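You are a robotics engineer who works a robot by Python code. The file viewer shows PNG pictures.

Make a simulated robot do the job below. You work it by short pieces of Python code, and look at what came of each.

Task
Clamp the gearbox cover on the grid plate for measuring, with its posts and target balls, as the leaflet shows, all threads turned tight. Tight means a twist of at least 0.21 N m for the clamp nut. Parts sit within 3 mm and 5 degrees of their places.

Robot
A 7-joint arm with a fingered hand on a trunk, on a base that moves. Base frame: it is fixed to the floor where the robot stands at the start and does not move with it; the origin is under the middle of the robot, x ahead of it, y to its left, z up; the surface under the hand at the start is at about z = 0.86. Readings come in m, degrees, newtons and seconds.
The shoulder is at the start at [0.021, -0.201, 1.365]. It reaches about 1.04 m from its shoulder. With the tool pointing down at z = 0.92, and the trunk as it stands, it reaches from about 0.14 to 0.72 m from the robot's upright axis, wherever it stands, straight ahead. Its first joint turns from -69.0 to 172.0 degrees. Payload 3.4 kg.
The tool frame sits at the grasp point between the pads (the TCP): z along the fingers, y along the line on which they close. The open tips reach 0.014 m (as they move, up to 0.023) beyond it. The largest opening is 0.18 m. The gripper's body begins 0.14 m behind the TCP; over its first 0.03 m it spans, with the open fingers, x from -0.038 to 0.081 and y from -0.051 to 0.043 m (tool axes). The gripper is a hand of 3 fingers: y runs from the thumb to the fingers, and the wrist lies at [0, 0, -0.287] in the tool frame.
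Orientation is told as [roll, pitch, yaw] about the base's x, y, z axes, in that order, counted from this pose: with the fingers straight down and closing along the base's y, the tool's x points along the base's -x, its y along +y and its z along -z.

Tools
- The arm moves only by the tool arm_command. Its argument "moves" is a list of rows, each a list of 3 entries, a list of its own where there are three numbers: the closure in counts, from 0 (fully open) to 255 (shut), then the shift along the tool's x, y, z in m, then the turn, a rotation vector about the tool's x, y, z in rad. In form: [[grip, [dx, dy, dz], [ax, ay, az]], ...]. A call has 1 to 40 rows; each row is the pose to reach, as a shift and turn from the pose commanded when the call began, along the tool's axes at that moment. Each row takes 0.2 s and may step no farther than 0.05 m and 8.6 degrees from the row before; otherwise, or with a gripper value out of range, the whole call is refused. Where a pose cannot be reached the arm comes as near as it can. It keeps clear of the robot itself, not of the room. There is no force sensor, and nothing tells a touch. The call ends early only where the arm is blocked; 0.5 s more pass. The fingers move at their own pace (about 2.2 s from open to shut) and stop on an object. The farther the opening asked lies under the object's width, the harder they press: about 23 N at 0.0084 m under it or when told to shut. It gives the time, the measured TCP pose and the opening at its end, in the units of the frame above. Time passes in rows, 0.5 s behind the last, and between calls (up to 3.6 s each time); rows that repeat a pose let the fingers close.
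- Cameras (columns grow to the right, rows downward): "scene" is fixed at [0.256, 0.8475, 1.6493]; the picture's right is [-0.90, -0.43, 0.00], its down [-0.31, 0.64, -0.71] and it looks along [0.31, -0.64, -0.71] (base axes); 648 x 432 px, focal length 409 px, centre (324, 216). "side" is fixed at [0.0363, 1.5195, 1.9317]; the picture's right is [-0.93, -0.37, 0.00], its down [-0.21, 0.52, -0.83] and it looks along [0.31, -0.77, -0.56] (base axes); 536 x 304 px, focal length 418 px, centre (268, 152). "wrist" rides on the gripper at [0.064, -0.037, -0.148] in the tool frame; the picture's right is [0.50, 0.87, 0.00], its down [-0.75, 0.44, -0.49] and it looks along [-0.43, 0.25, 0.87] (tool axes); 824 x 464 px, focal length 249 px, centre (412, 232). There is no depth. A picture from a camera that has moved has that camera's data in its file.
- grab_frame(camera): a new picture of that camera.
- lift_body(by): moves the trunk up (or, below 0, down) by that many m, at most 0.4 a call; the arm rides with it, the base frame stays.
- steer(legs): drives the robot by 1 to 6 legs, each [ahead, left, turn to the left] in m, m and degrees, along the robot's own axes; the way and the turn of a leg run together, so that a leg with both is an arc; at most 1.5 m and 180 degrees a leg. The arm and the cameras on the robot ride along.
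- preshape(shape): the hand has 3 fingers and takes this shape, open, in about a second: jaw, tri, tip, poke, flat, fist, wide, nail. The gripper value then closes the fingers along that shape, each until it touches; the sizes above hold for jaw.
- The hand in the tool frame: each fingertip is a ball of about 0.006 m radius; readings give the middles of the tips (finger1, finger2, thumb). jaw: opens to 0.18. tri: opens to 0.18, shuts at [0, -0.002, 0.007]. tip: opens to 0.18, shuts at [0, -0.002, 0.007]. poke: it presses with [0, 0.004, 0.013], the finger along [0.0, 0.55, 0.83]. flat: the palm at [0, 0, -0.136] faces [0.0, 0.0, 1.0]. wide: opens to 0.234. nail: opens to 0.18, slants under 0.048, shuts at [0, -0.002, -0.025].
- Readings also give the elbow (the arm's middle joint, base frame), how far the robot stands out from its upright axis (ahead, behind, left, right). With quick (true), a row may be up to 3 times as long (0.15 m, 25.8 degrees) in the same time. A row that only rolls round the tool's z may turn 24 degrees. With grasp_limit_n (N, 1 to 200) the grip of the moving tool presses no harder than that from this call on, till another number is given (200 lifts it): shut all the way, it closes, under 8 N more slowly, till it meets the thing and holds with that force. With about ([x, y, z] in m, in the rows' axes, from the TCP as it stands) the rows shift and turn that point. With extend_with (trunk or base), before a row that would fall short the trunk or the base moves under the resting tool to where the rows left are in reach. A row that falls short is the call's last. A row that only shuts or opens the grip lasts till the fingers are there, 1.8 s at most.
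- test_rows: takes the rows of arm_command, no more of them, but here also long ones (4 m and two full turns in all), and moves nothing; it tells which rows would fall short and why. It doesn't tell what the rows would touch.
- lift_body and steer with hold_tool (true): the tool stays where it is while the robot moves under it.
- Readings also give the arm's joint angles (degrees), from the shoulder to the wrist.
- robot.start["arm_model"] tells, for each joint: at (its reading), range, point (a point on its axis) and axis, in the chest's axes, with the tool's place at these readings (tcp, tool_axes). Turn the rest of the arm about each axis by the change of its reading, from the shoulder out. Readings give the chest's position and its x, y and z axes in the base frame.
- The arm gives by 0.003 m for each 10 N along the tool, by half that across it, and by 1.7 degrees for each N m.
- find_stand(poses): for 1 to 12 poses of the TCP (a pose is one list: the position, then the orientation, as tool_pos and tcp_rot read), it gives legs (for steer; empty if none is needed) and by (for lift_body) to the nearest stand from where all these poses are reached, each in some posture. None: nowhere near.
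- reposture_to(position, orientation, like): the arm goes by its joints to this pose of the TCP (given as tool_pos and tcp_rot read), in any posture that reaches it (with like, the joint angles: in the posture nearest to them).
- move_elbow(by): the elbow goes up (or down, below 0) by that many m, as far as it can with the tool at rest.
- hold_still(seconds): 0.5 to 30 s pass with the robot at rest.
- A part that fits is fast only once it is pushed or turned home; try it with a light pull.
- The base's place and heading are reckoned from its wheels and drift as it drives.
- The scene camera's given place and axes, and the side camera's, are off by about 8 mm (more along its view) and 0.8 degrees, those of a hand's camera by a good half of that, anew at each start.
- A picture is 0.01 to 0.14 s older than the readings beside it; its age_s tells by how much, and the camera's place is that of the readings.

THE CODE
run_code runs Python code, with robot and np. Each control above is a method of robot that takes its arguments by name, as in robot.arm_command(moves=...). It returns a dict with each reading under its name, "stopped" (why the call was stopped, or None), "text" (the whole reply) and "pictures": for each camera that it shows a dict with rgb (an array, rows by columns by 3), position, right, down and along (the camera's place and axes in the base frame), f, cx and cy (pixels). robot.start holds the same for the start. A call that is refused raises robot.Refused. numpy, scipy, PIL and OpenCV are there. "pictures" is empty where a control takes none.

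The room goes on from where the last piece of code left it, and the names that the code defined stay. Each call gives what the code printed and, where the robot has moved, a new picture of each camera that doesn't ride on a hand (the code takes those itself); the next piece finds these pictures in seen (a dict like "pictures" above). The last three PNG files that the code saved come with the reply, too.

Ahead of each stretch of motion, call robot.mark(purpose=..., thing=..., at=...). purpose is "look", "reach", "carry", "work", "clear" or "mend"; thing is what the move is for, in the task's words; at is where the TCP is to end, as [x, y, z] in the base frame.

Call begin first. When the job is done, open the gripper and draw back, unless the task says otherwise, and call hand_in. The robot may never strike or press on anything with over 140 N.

Request:
begin()

```text
The code runs in /workdir/runs/start0.
time: 0.0
tool_pos: [0.4227, -0.4471, 1.0864]
tcp_rot: [0.0, 0.0, -0.1]
grip_width: 0.1799
shape: jaw
fingertips: [[0.0836, 0.0481, 0.0073], [-0.0822, 0.0478, 0.0065], [0.0005, -0.0956, 0.0069]]
joint angles: [-21.9, 109.5, 8.3, 102.1, -75.0, 72.4, 105.1]
elbow: [0.1007, -0.5617, 1.4764]
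trunk travel left (down, up): [-0.471, 0.071]
robot x, y, heading: [-0.0023, -0.002, -0.1]
stands out: [0.515, 0.256, 0.238, 0.646]
chest position: [0.0031, -0.0082, 1.3662]
chest axes: [[1.0, 0.0, -0.0045], [0.0, 1.0, 0.0061], [0.0045, -0.0061, 1.0]]
at 0 s; pictures: scene, side
```

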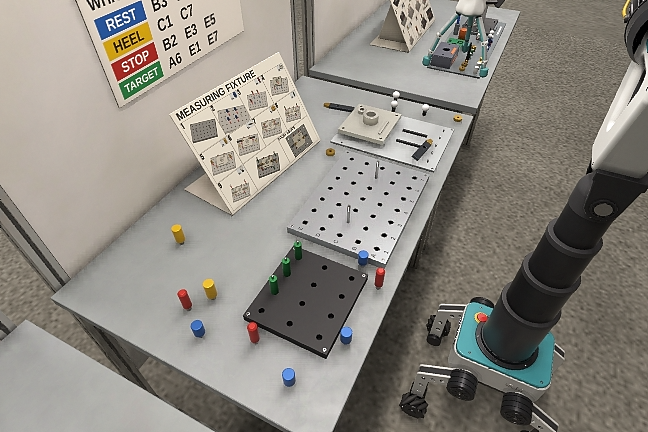

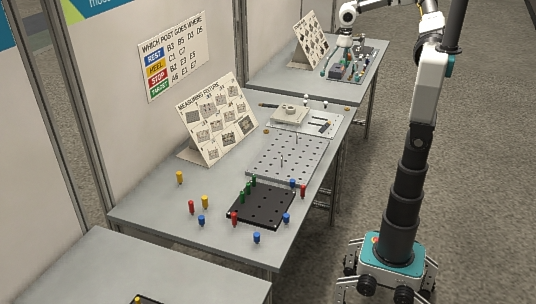

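```python
from PIL import Image
import cv2, os, json
print(robot.start.keys())
print(robot.start['arm_model'])
print(robot.start['text'])
print([m for m in dir(robot) if not m.startswith('_')])
def save(rgb,name,scale=1,box=None):
    im=Image.fromarray(np.asarray(rgb).astype(np.uint8))
    if box: im=im.crop(box)
    if scale!=1: im=im.resize((int(im.width*scale),int(im.height*scale)),Image.LANCZOS)
    im.save(name)
r=robot.grab_frame(camera='wrist')
print(r['text'])
W0=r['pictures']['wrist']
print({k:v for k,v in W0.items() if k!='rgb'})
save(W0['rgb'],'w0.png',2)
S0=robot.start['pictures']['scene']; D0=robot.start['pictures']['side']
save(S0['rgb'],'s0.png',3)
save(D0['rgb'],'d0.png',3)
```

```text
dict_keys(['stopped', 'text', 'time', 'tool_pos', 'tcp_rot', 'grip_width', 'shape', 'fingertips', 'joint angles', 'elbow', 'trunk travel left (down, up)', 'robot x, y, heading', 'stands out', 'chest position', 'chest axes', 'pictures', 'arm_model'])
{'at': [-21.86, 109.49, 8.35, 102.13, -75.03, 72.36, 105.08], 'range': [[-66.0, 170.0], [-23.0, 147.0], [-147.0, 147.0], [2.0, 144.0], [-164.0, 164.0], [-115.0, 115.0], [-172.0, 172.0]], 'point': [[0.0176, -0.1178, 0.0013], [0.0176, -0.1927, 0.0018], [0.0318, -0.3013, 0.0382], [0.0963, -0.5532, 0.1155], [0.2115, -0.5547, 0.0896], [0.417, -0.4318, 0.0161], [0.4173, -0.4324, -0.0389]], 'axis': [[0.0, -1.0, 0.0061], [-0.9287, 0.0023, 0.3707], [0.1237, -0.9408, 0.3156], [0.2109, 0.3357, 0.9181], [0.922, 0.2436, -0.3009], [-0.2591, 0.9658, -0.0122], [0.0053, -0.0112, -0.9999]], 'slides': [False, False, False, False, False, False, False], 'tcp': [0.4185, -0.4351, -0.2711], 'tool_axes': [[-1.0, 0.001, -0.0053], [0.001, 0.9999, -0.0112], [0.0053, -0.0112, -0.9999]]}
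time: 0.0
tool_pos: [0.4227, -0.4471, 1.0864]
tcp_rot: [0.0, 0.0, -0.1]
grip_width: 0.1799
shape: jaw
fingertips: [[0.0836, 0.0481, 0.0073], [-0.0822, 0.0478, 0.0065], [0.0005, -0.0956, 0.0069]]
joint angles: [-21.9, 109.5, 8.3, 102.1, -75.0, 72.4, 105.1]
elbow: [0.1007, -0.5617, 1.4764]
trunk travel left (down, up): [-0.471, 0.071]
robot x, y, heading: [-0.0023, -0.002, -0.1]
stands out: [0.515, 0.256, 0.238, 0.646]
chest position: [0.0031, -0.0082, 1.3662]
chest axes: [[1.0, 0.0, -0.0045], [0.0, 1.0, 0.0061], [0.0045, -0.0061, 1.0]]
['Refused', 'start']
taken
{'position': array([ 0.3585, -0.4863,  1.2322]), 'right': array([-0.4993,  0.8664,  0.0021]), 'down': array([0.7545, 0.4337, 0.4926]), 'along': array([ 0.4258,  0.2476, -0.8703]), 'f': 249.1, 'cx': 412.0, 'cy': 232.0, 'age_s': 0.04}
at 0 s; pictures: w0.png, s0.png, d0.png
```

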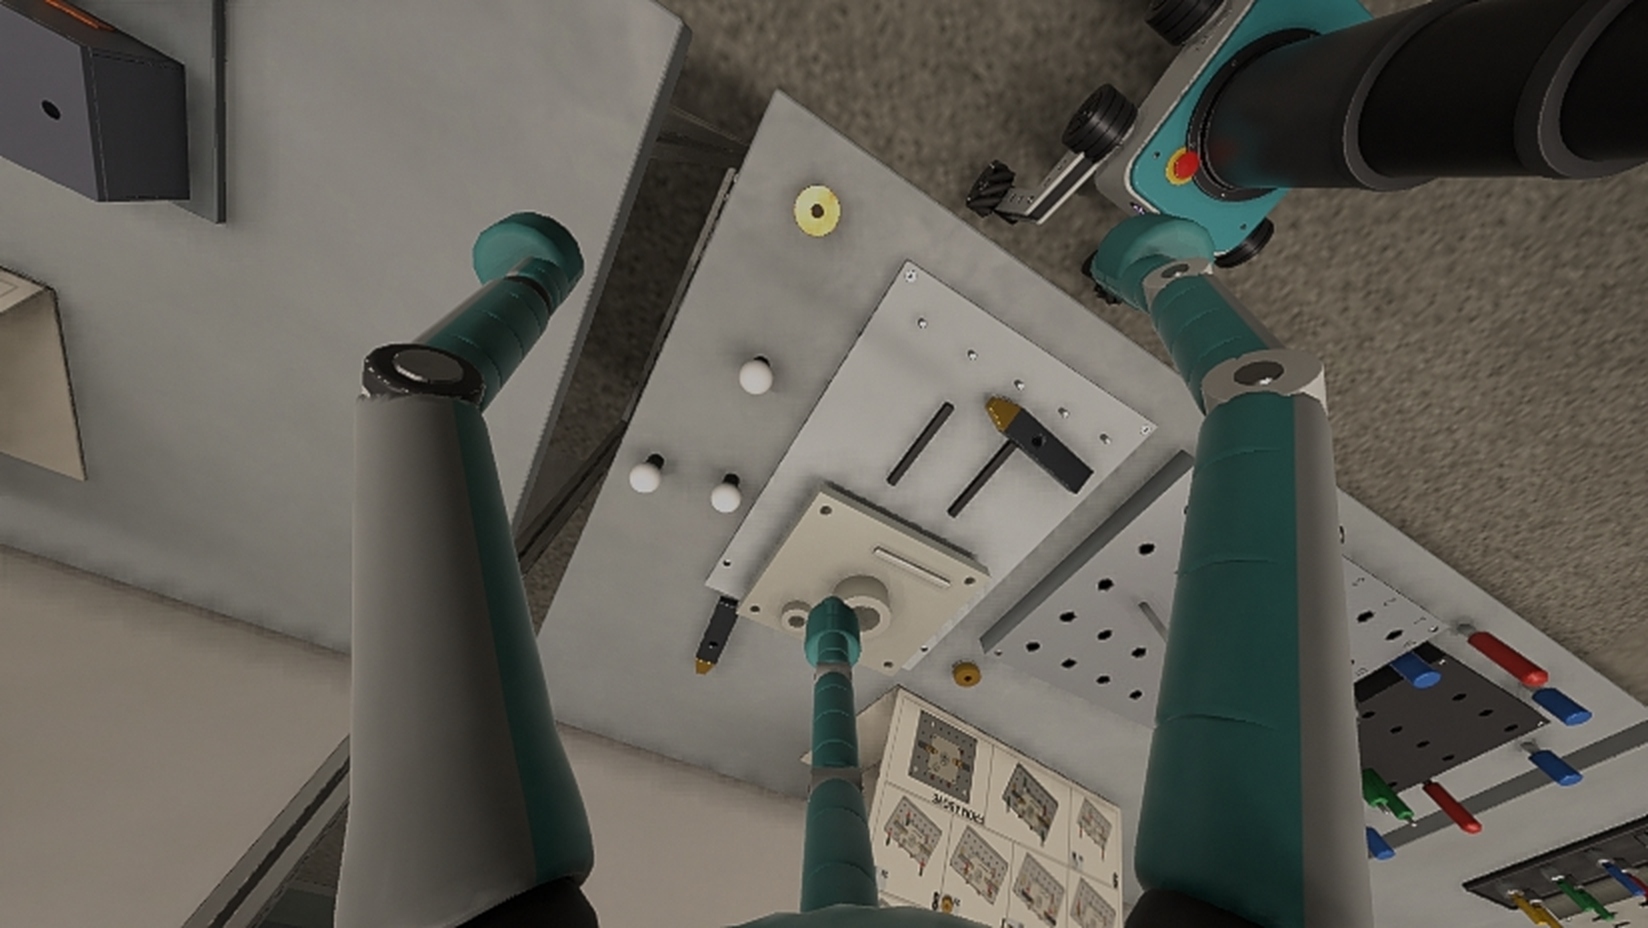

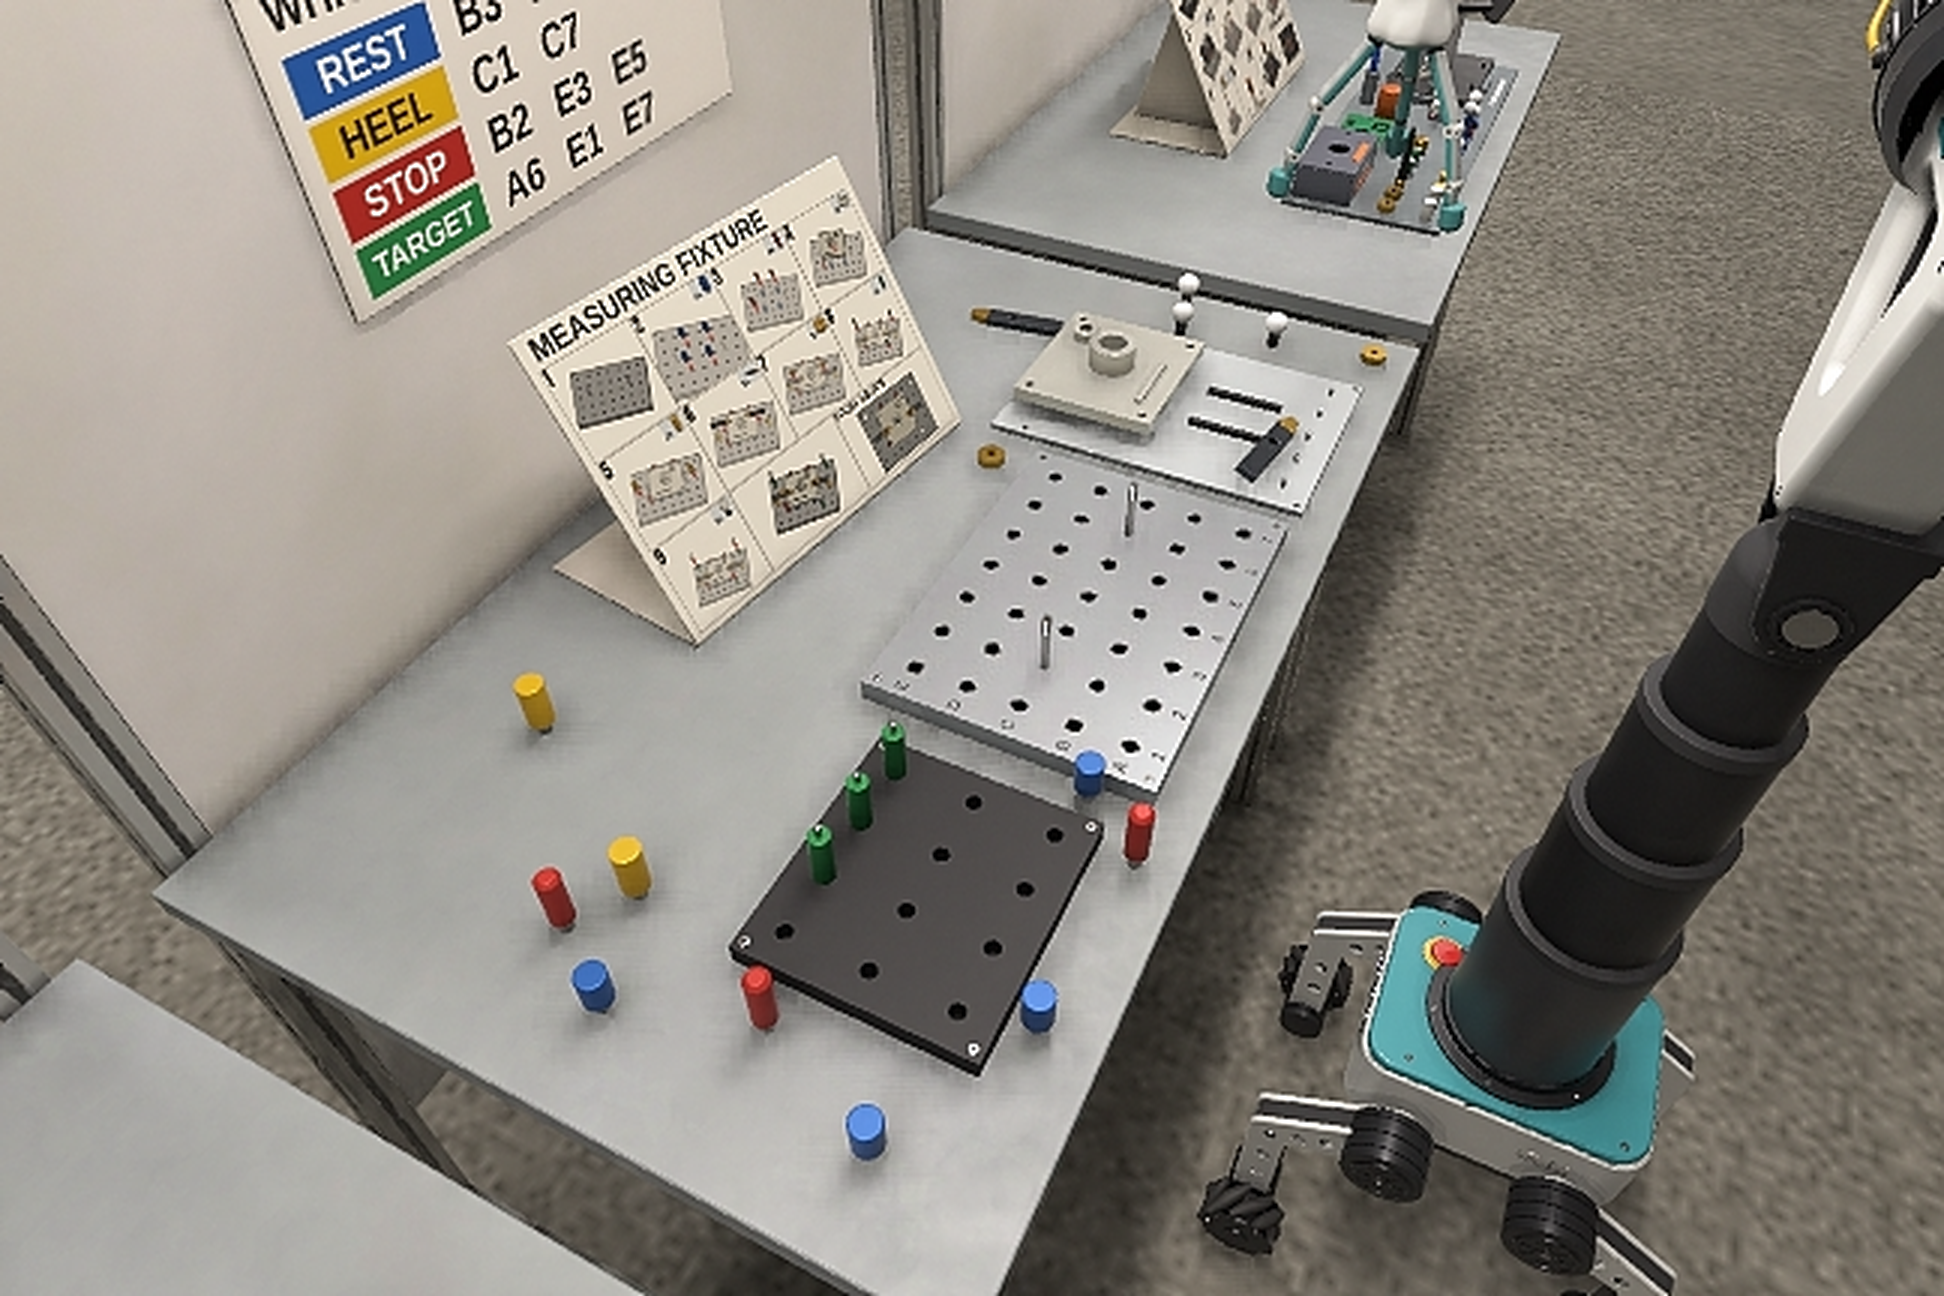

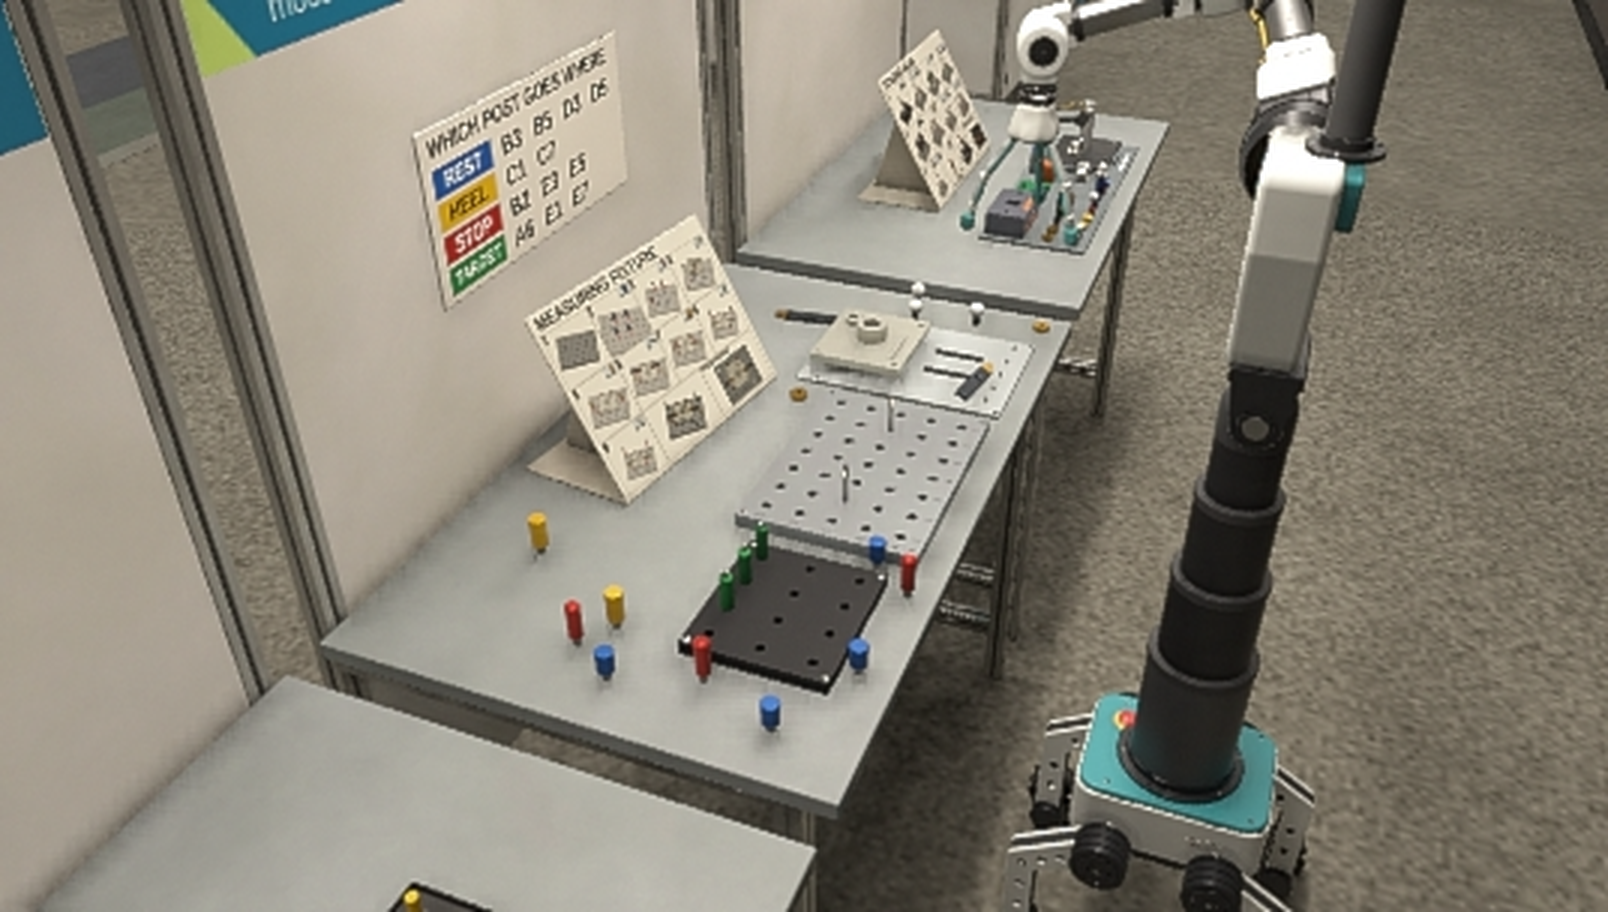

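```python
from scipy.spatial.transform import Rotation as Rot
np.set_printoptions(precision=4,suppress=True,linewidth=160)
def ray(P,u,v):
    d=np.array(P['along'])+(u-P['cx'])/P['f']*np.array(P['right'])+(v-P['cy'])/P['f']*np.array(P['down'])
    return np.array(P['position']),d/np.linalg.norm(d)
def hit(P,u,v,z):
    o,d=ray(P,u,v); return o+d*(z-o[2])/d[2]
def proj(P,X):
    d=np.asarray(X,float)-np.array(P['position'])
    a=d@np.array(P['along'])
    return np.stack([P['cx']+P['f']*(d@np.array(P['right']))/a,P['cy']+P['f']*(d@np.array(P['down']))/a],-1)
def tri(obs):
    A=np.zeros((3,3));b=np.zeros(3)
    for P,u,v in obs:
        o,d=ray(P,u,v);M=np.eye(3)-np.outer(d,d);A+=M;b+=M@o
    X=np.linalg.solve(A,b)
    return X,[np.round(proj(P,X)-[u,v],1) for P,u,v in obs]
print({k:v for k,v in S0.items() if k!='rgb'})
print({k:v for k,v in D0.items() if k!='rgb'})
pts={'nut1':((1373,353),(1041,326),(817,210)),'nut2':((991,455),(798,393),(965,674)),'ball1':((1276,323),(977,309),(756,377)),'ball2':((1188,284),(919,289),(645,477)),'ball3':((1183,312),(916,305),(725,496)),
'tablecorner':((1420,347),(1073,322),(779,91)),'leafBR':((960,420),(777,377),(899,686)),'traycorner':((1362,387),(1033,346),(907,260))}
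for k,(a,b,c) in pts.items():
    print(k,tri([(S0,a[0]/3,a[1]/3),(W0,c[0]/2,c[1]/2)]),tri([(S0,a[0]/3,a[1]/3),(D0,b[0]/3,b[1]/3),(W0,c[0]/2,c[1]/2)]))
for k,(a,b) in {'leafTL':((507,343),(526,319)),'leafTR':((836,156),(694,215)),'leafBL':((698,643),(628,501)),'leafBR':((960,420),(777,377))}.items():
    print(k,tri([(S0,a[0]/3,a[1]/3),(D0,b[0]/3,b[1]/3)]))
for k,a in {'A1':(1130,746),'E1':(915,667),'A7':(1243,534),'E7':(1055,477)}.items():
    print(k,hit(S0,a[0]/3,a[1]/3,0.88))
save(S0['rgb'],'a.png',8,(160,45,330,220))
```

```text
{'position': array([0.256 , 0.8475, 1.6493]), 'right': array([-0.901 , -0.4339,  0.    ]), 'down': array([-0.3065,  0.6365, -0.7078]), 'along': array([ 0.3071, -0.6377, -0.7064]), 'f': 409.3, 'cx': 324.0, 'cy': 216.0, 'age_s': 0.026}
{'position': array([0.0363, 1.5195, 1.9317]), 'right': array([-0.9282, -0.372 ,  0.    ]), 'down': array([-0.2075,  0.5178, -0.83  ]), 'along': array([ 0.3087, -0.7704, -0.5578]), 'f': 417.6, 'cx': 268.0, 'cy': 152.0, 'age_s': 0.015}
nut1 (array([ 0.3764, -0.4817,  0.8846]), [array([0.9, 0.2]), array([-1. ,  2.4])]) (array([ 0.3783, -0.4814,  0.8807]), [array([0. , 1.1]), array([ 0.8, -0.6]), array([-1.5,  3.8])])
nut2 (array([ 0.6935, -0.1172,  0.8736]), [array([1.4, 1.5]), array([-1.3,  2.7])]) (array([ 0.6968, -0.1151,  0.872 ]), [array([0.1, 2. ]), array([ 1. , -0.1]), array([-1.6,  3.3])])
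ball1 (array([ 0.4893, -0.4678,  0.9003]), [array([1.2, 0.7]), array([-1.6,  3. ])]) (array([ 0.4924, -0.4674,  0.8974]), [array([0.1, 1.3]), array([ 1. , -0.2]), array([-2.2,  4.2])])
ball2 (array([ 0.6099, -0.5077,  0.8991]), [array([1.3, 1.5]), array([-2.6,  3.9])]) (array([ 0.614 , -0.508 ,  0.8959]), [array([0.2, 2. ]), array([ 0.9, -0.2]), array([-3. ,  4.6])])
ball3 (array([ 0.5951, -0.4453,  0.8975]), [array([1.3, 1.3]), array([-2.1,  3.5])]) (array([ 0.5992, -0.445 ,  0.8949]), [array([0.1, 1.8]), array([ 1.1, -0.1]), array([-2.7,  4.5])])
tablecorner (array([ 0.3325, -0.5306,  0.8781]), [array([0.3, 0. ]), array([-0.3,  0.9])]) (array([ 0.333 , -0.5311,  0.8738]), [array([-0.1,  1. ]), array([ 0.3, -0.6]), array([-0.5,  1.6])])
leafBR (array([ 0.7527, -0.1643,  0.8694]), [array([1.4, 1.9]), array([-1.5,  3.2])]) (array([ 0.7556, -0.1622,  0.8666]), [array([0.4, 2.7]), array([ 0.7, -0.6]), array([-1.6,  3.1])])
traycorner (array([ 0.3725, -0.4153,  0.8785]), [array([0.9, 0.2]), array([-1.1,  2.1])]) (array([ 0.375 , -0.4142,  0.8749]), [array([-0.2,  1.1]), array([ 1.1, -0.5]), array([-1.9,  3.9])])
leafTL (array([0.9744, 0.2209, 1.1198]), [array([0.5, 1.1]), array([-0.2, -0.6])])
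leafTR (array([ 0.9503, -0.2597,  1.0904]), [array([0.1, 1.4]), array([-0. , -0.9])])
leafBL (array([0.8329, 0.2307, 0.85  ]), [array([0.4, 0.4]), array([-0.3, -0.2])])
leafBR (array([ 0.8036, -0.2606,  0.8008]), [array([0.5, 0.3]), array([-0.3, -0.2])])
A1 [0.4241 0.1994 0.88  ]
E1 [0.6251 0.1958 0.88  ]
A7 [ 0.4201 -0.1042  0.88  ]
E7 [ 0.6216 -0.1089  0.88  ]
at 0 s; pictures: a.png
```

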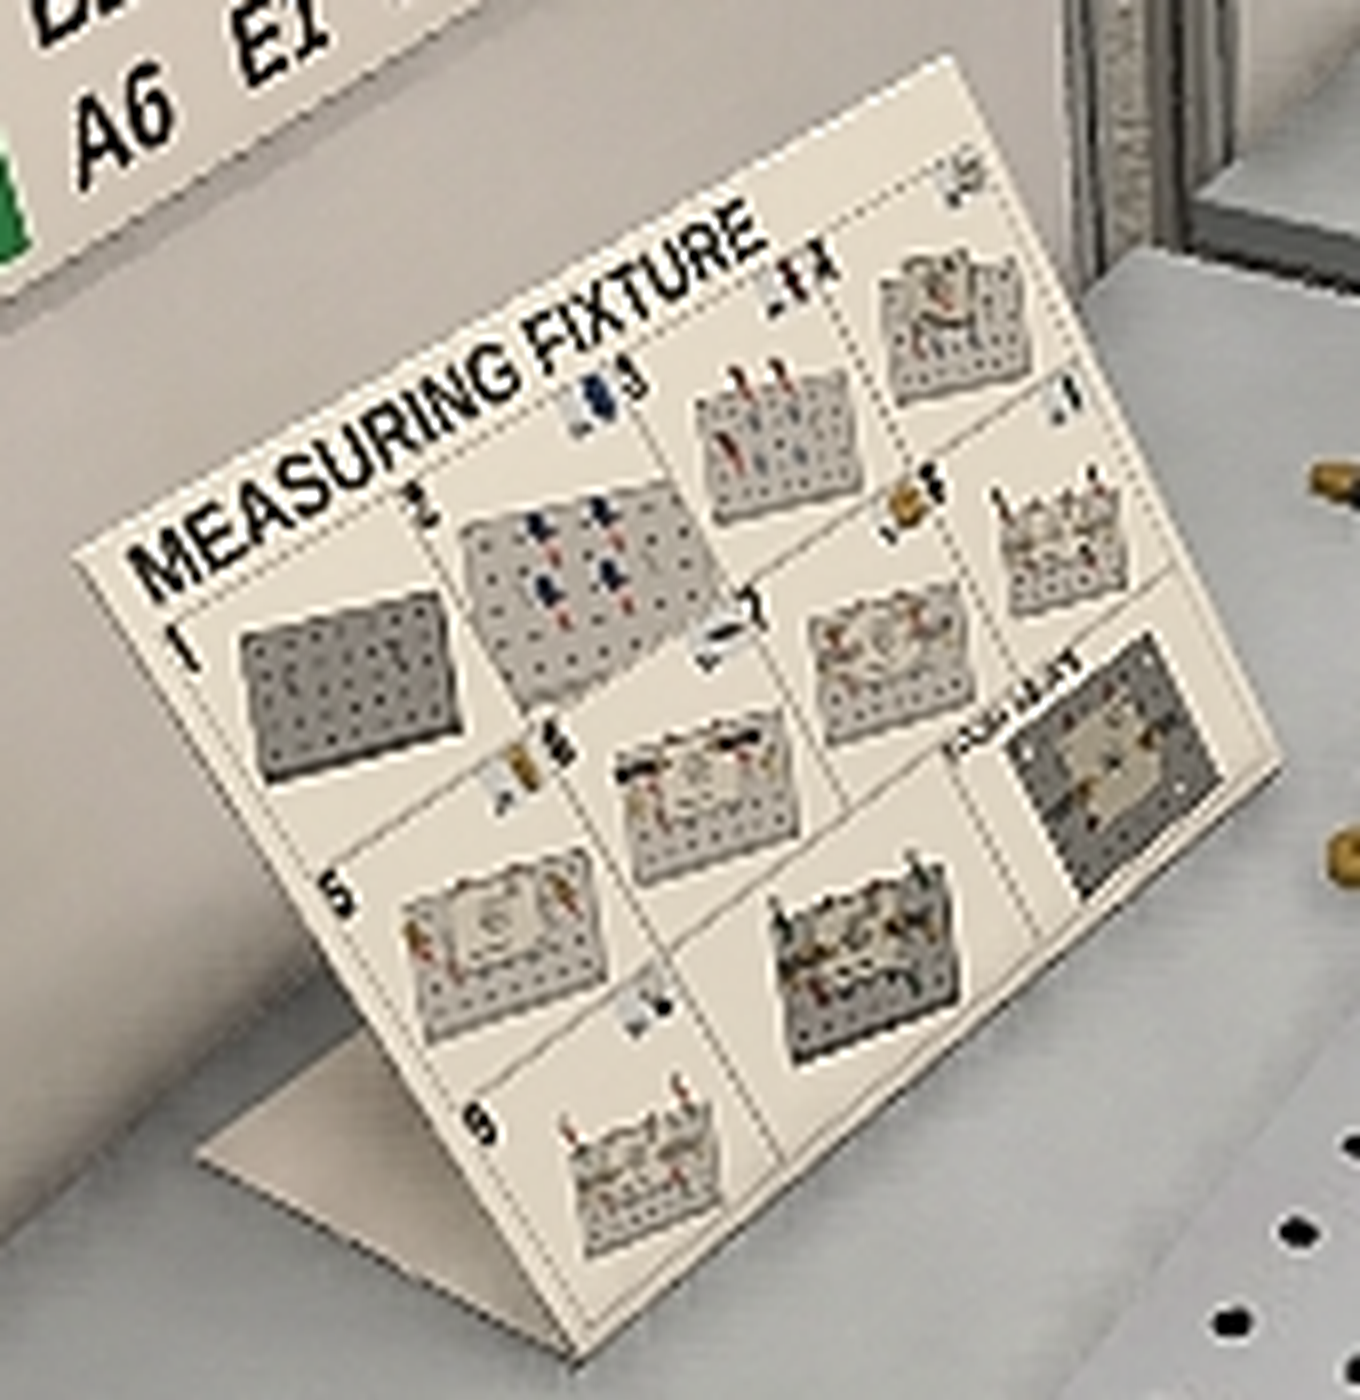

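```python
posts={'b1':(1089,764),'b2':(1039,994),'b3':(866,1119),'b4':(592,973),'r1':(1141,812),'r2':(757,977),'r3':(547,879),'y1':(626,851),'y2':(529,685),'g1':(893,733),'g2':(857,783),'g3':(818,836)}
hts={'b':0.9,'r':0.925,'y':0.92,'g':0.925}
P0={}
for k,(u,v) in posts.items():
    P0[k]=hit(S0,u/3,v/3,hts[k[0]]);print(k,P0[k])
for k,p in P0.items():
    r=robot.find_stand(poses=[[float(p[0]),float(p[1]),0.89,0,0,0]])
    print(k,r['text'].replace('\n',' | '))
allp=[[float(p[0]),float(p[1]),0.89,0,0,0] for k,p in P0.items() if k[0]!='g']+[[0.62,-0.11,0.92,0,0,0],[0.42,-0.11,0.92,0,0,0]]
print(robot.find_stand(poses=allp)['text'])
save(S0['rgb'],'a.png',7,(160,215,400,400))
save(S0['rgb'],'b.png',8,(280,80,480,270))
save(W0['rgb'],'c.png',5,(290,70,620,360))
```

```text
b1 [0.4423 0.2478 0.9   ]
b2 [0.3979 0.4488 0.9   ]
b3 [0.4608 0.5746 0.9   ]
b4 [0.6792 0.5667 0.9   ]
r1 [0.3846 0.2937 0.925 ]
r2 [0.5654 0.5313 0.925 ]
r3 [0.7402 0.5302 0.925 ]
y1 [0.708  0.4842 0.92  ]
y2 [0.8803 0.3845 0.92  ]
g1 [0.5857 0.3051 0.925 ]
g2 [0.5864 0.3607 0.925 ]
g3 [0.5877 0.4156 0.925 ]
b1 legs: [[0.0, 0.075, 0.0]] | by: 0.0
b2 legs: [[0.15, 0.15, 0.0]] | by: 0.0
b3 legs: [[0.15, 0.3, 0.0]] | by: 0.0
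b4 legs: [[0.225, 0.3, 0.0]] | by: -0.3
r1 legs: [[0.075, 0.0, 0.0]] | by: 0.0
r2 legs: [[0.225, 0.225, 0.0]] | by: -0.1
r3 legs: [[0.225, 0.3, 0.0], [0.0, 0.0, 15.0]] | by: -0.1
y1 legs: [[0.225, 0.3, 0.0]] | by: -0.1
y2 legs: [[0.225, 0.225, 0.0], [0.0, 0.0, 30.0]] | by: -0.2
g1 legs: [[0.15, 0.15, 0.0]] | by: 0.0
g2 legs: [[0.15, 0.15, 0.0]] | by: -0.1
g3 legs: [[0.15, 0.225, 0.0]] | by: 0.0
legs: [[0.225, 0.15, 0.0], [0.0, 0.0, 60.0]]
by: 0.0
at 0 s; pictures: scene, side, a.png, b.png, c.png
```

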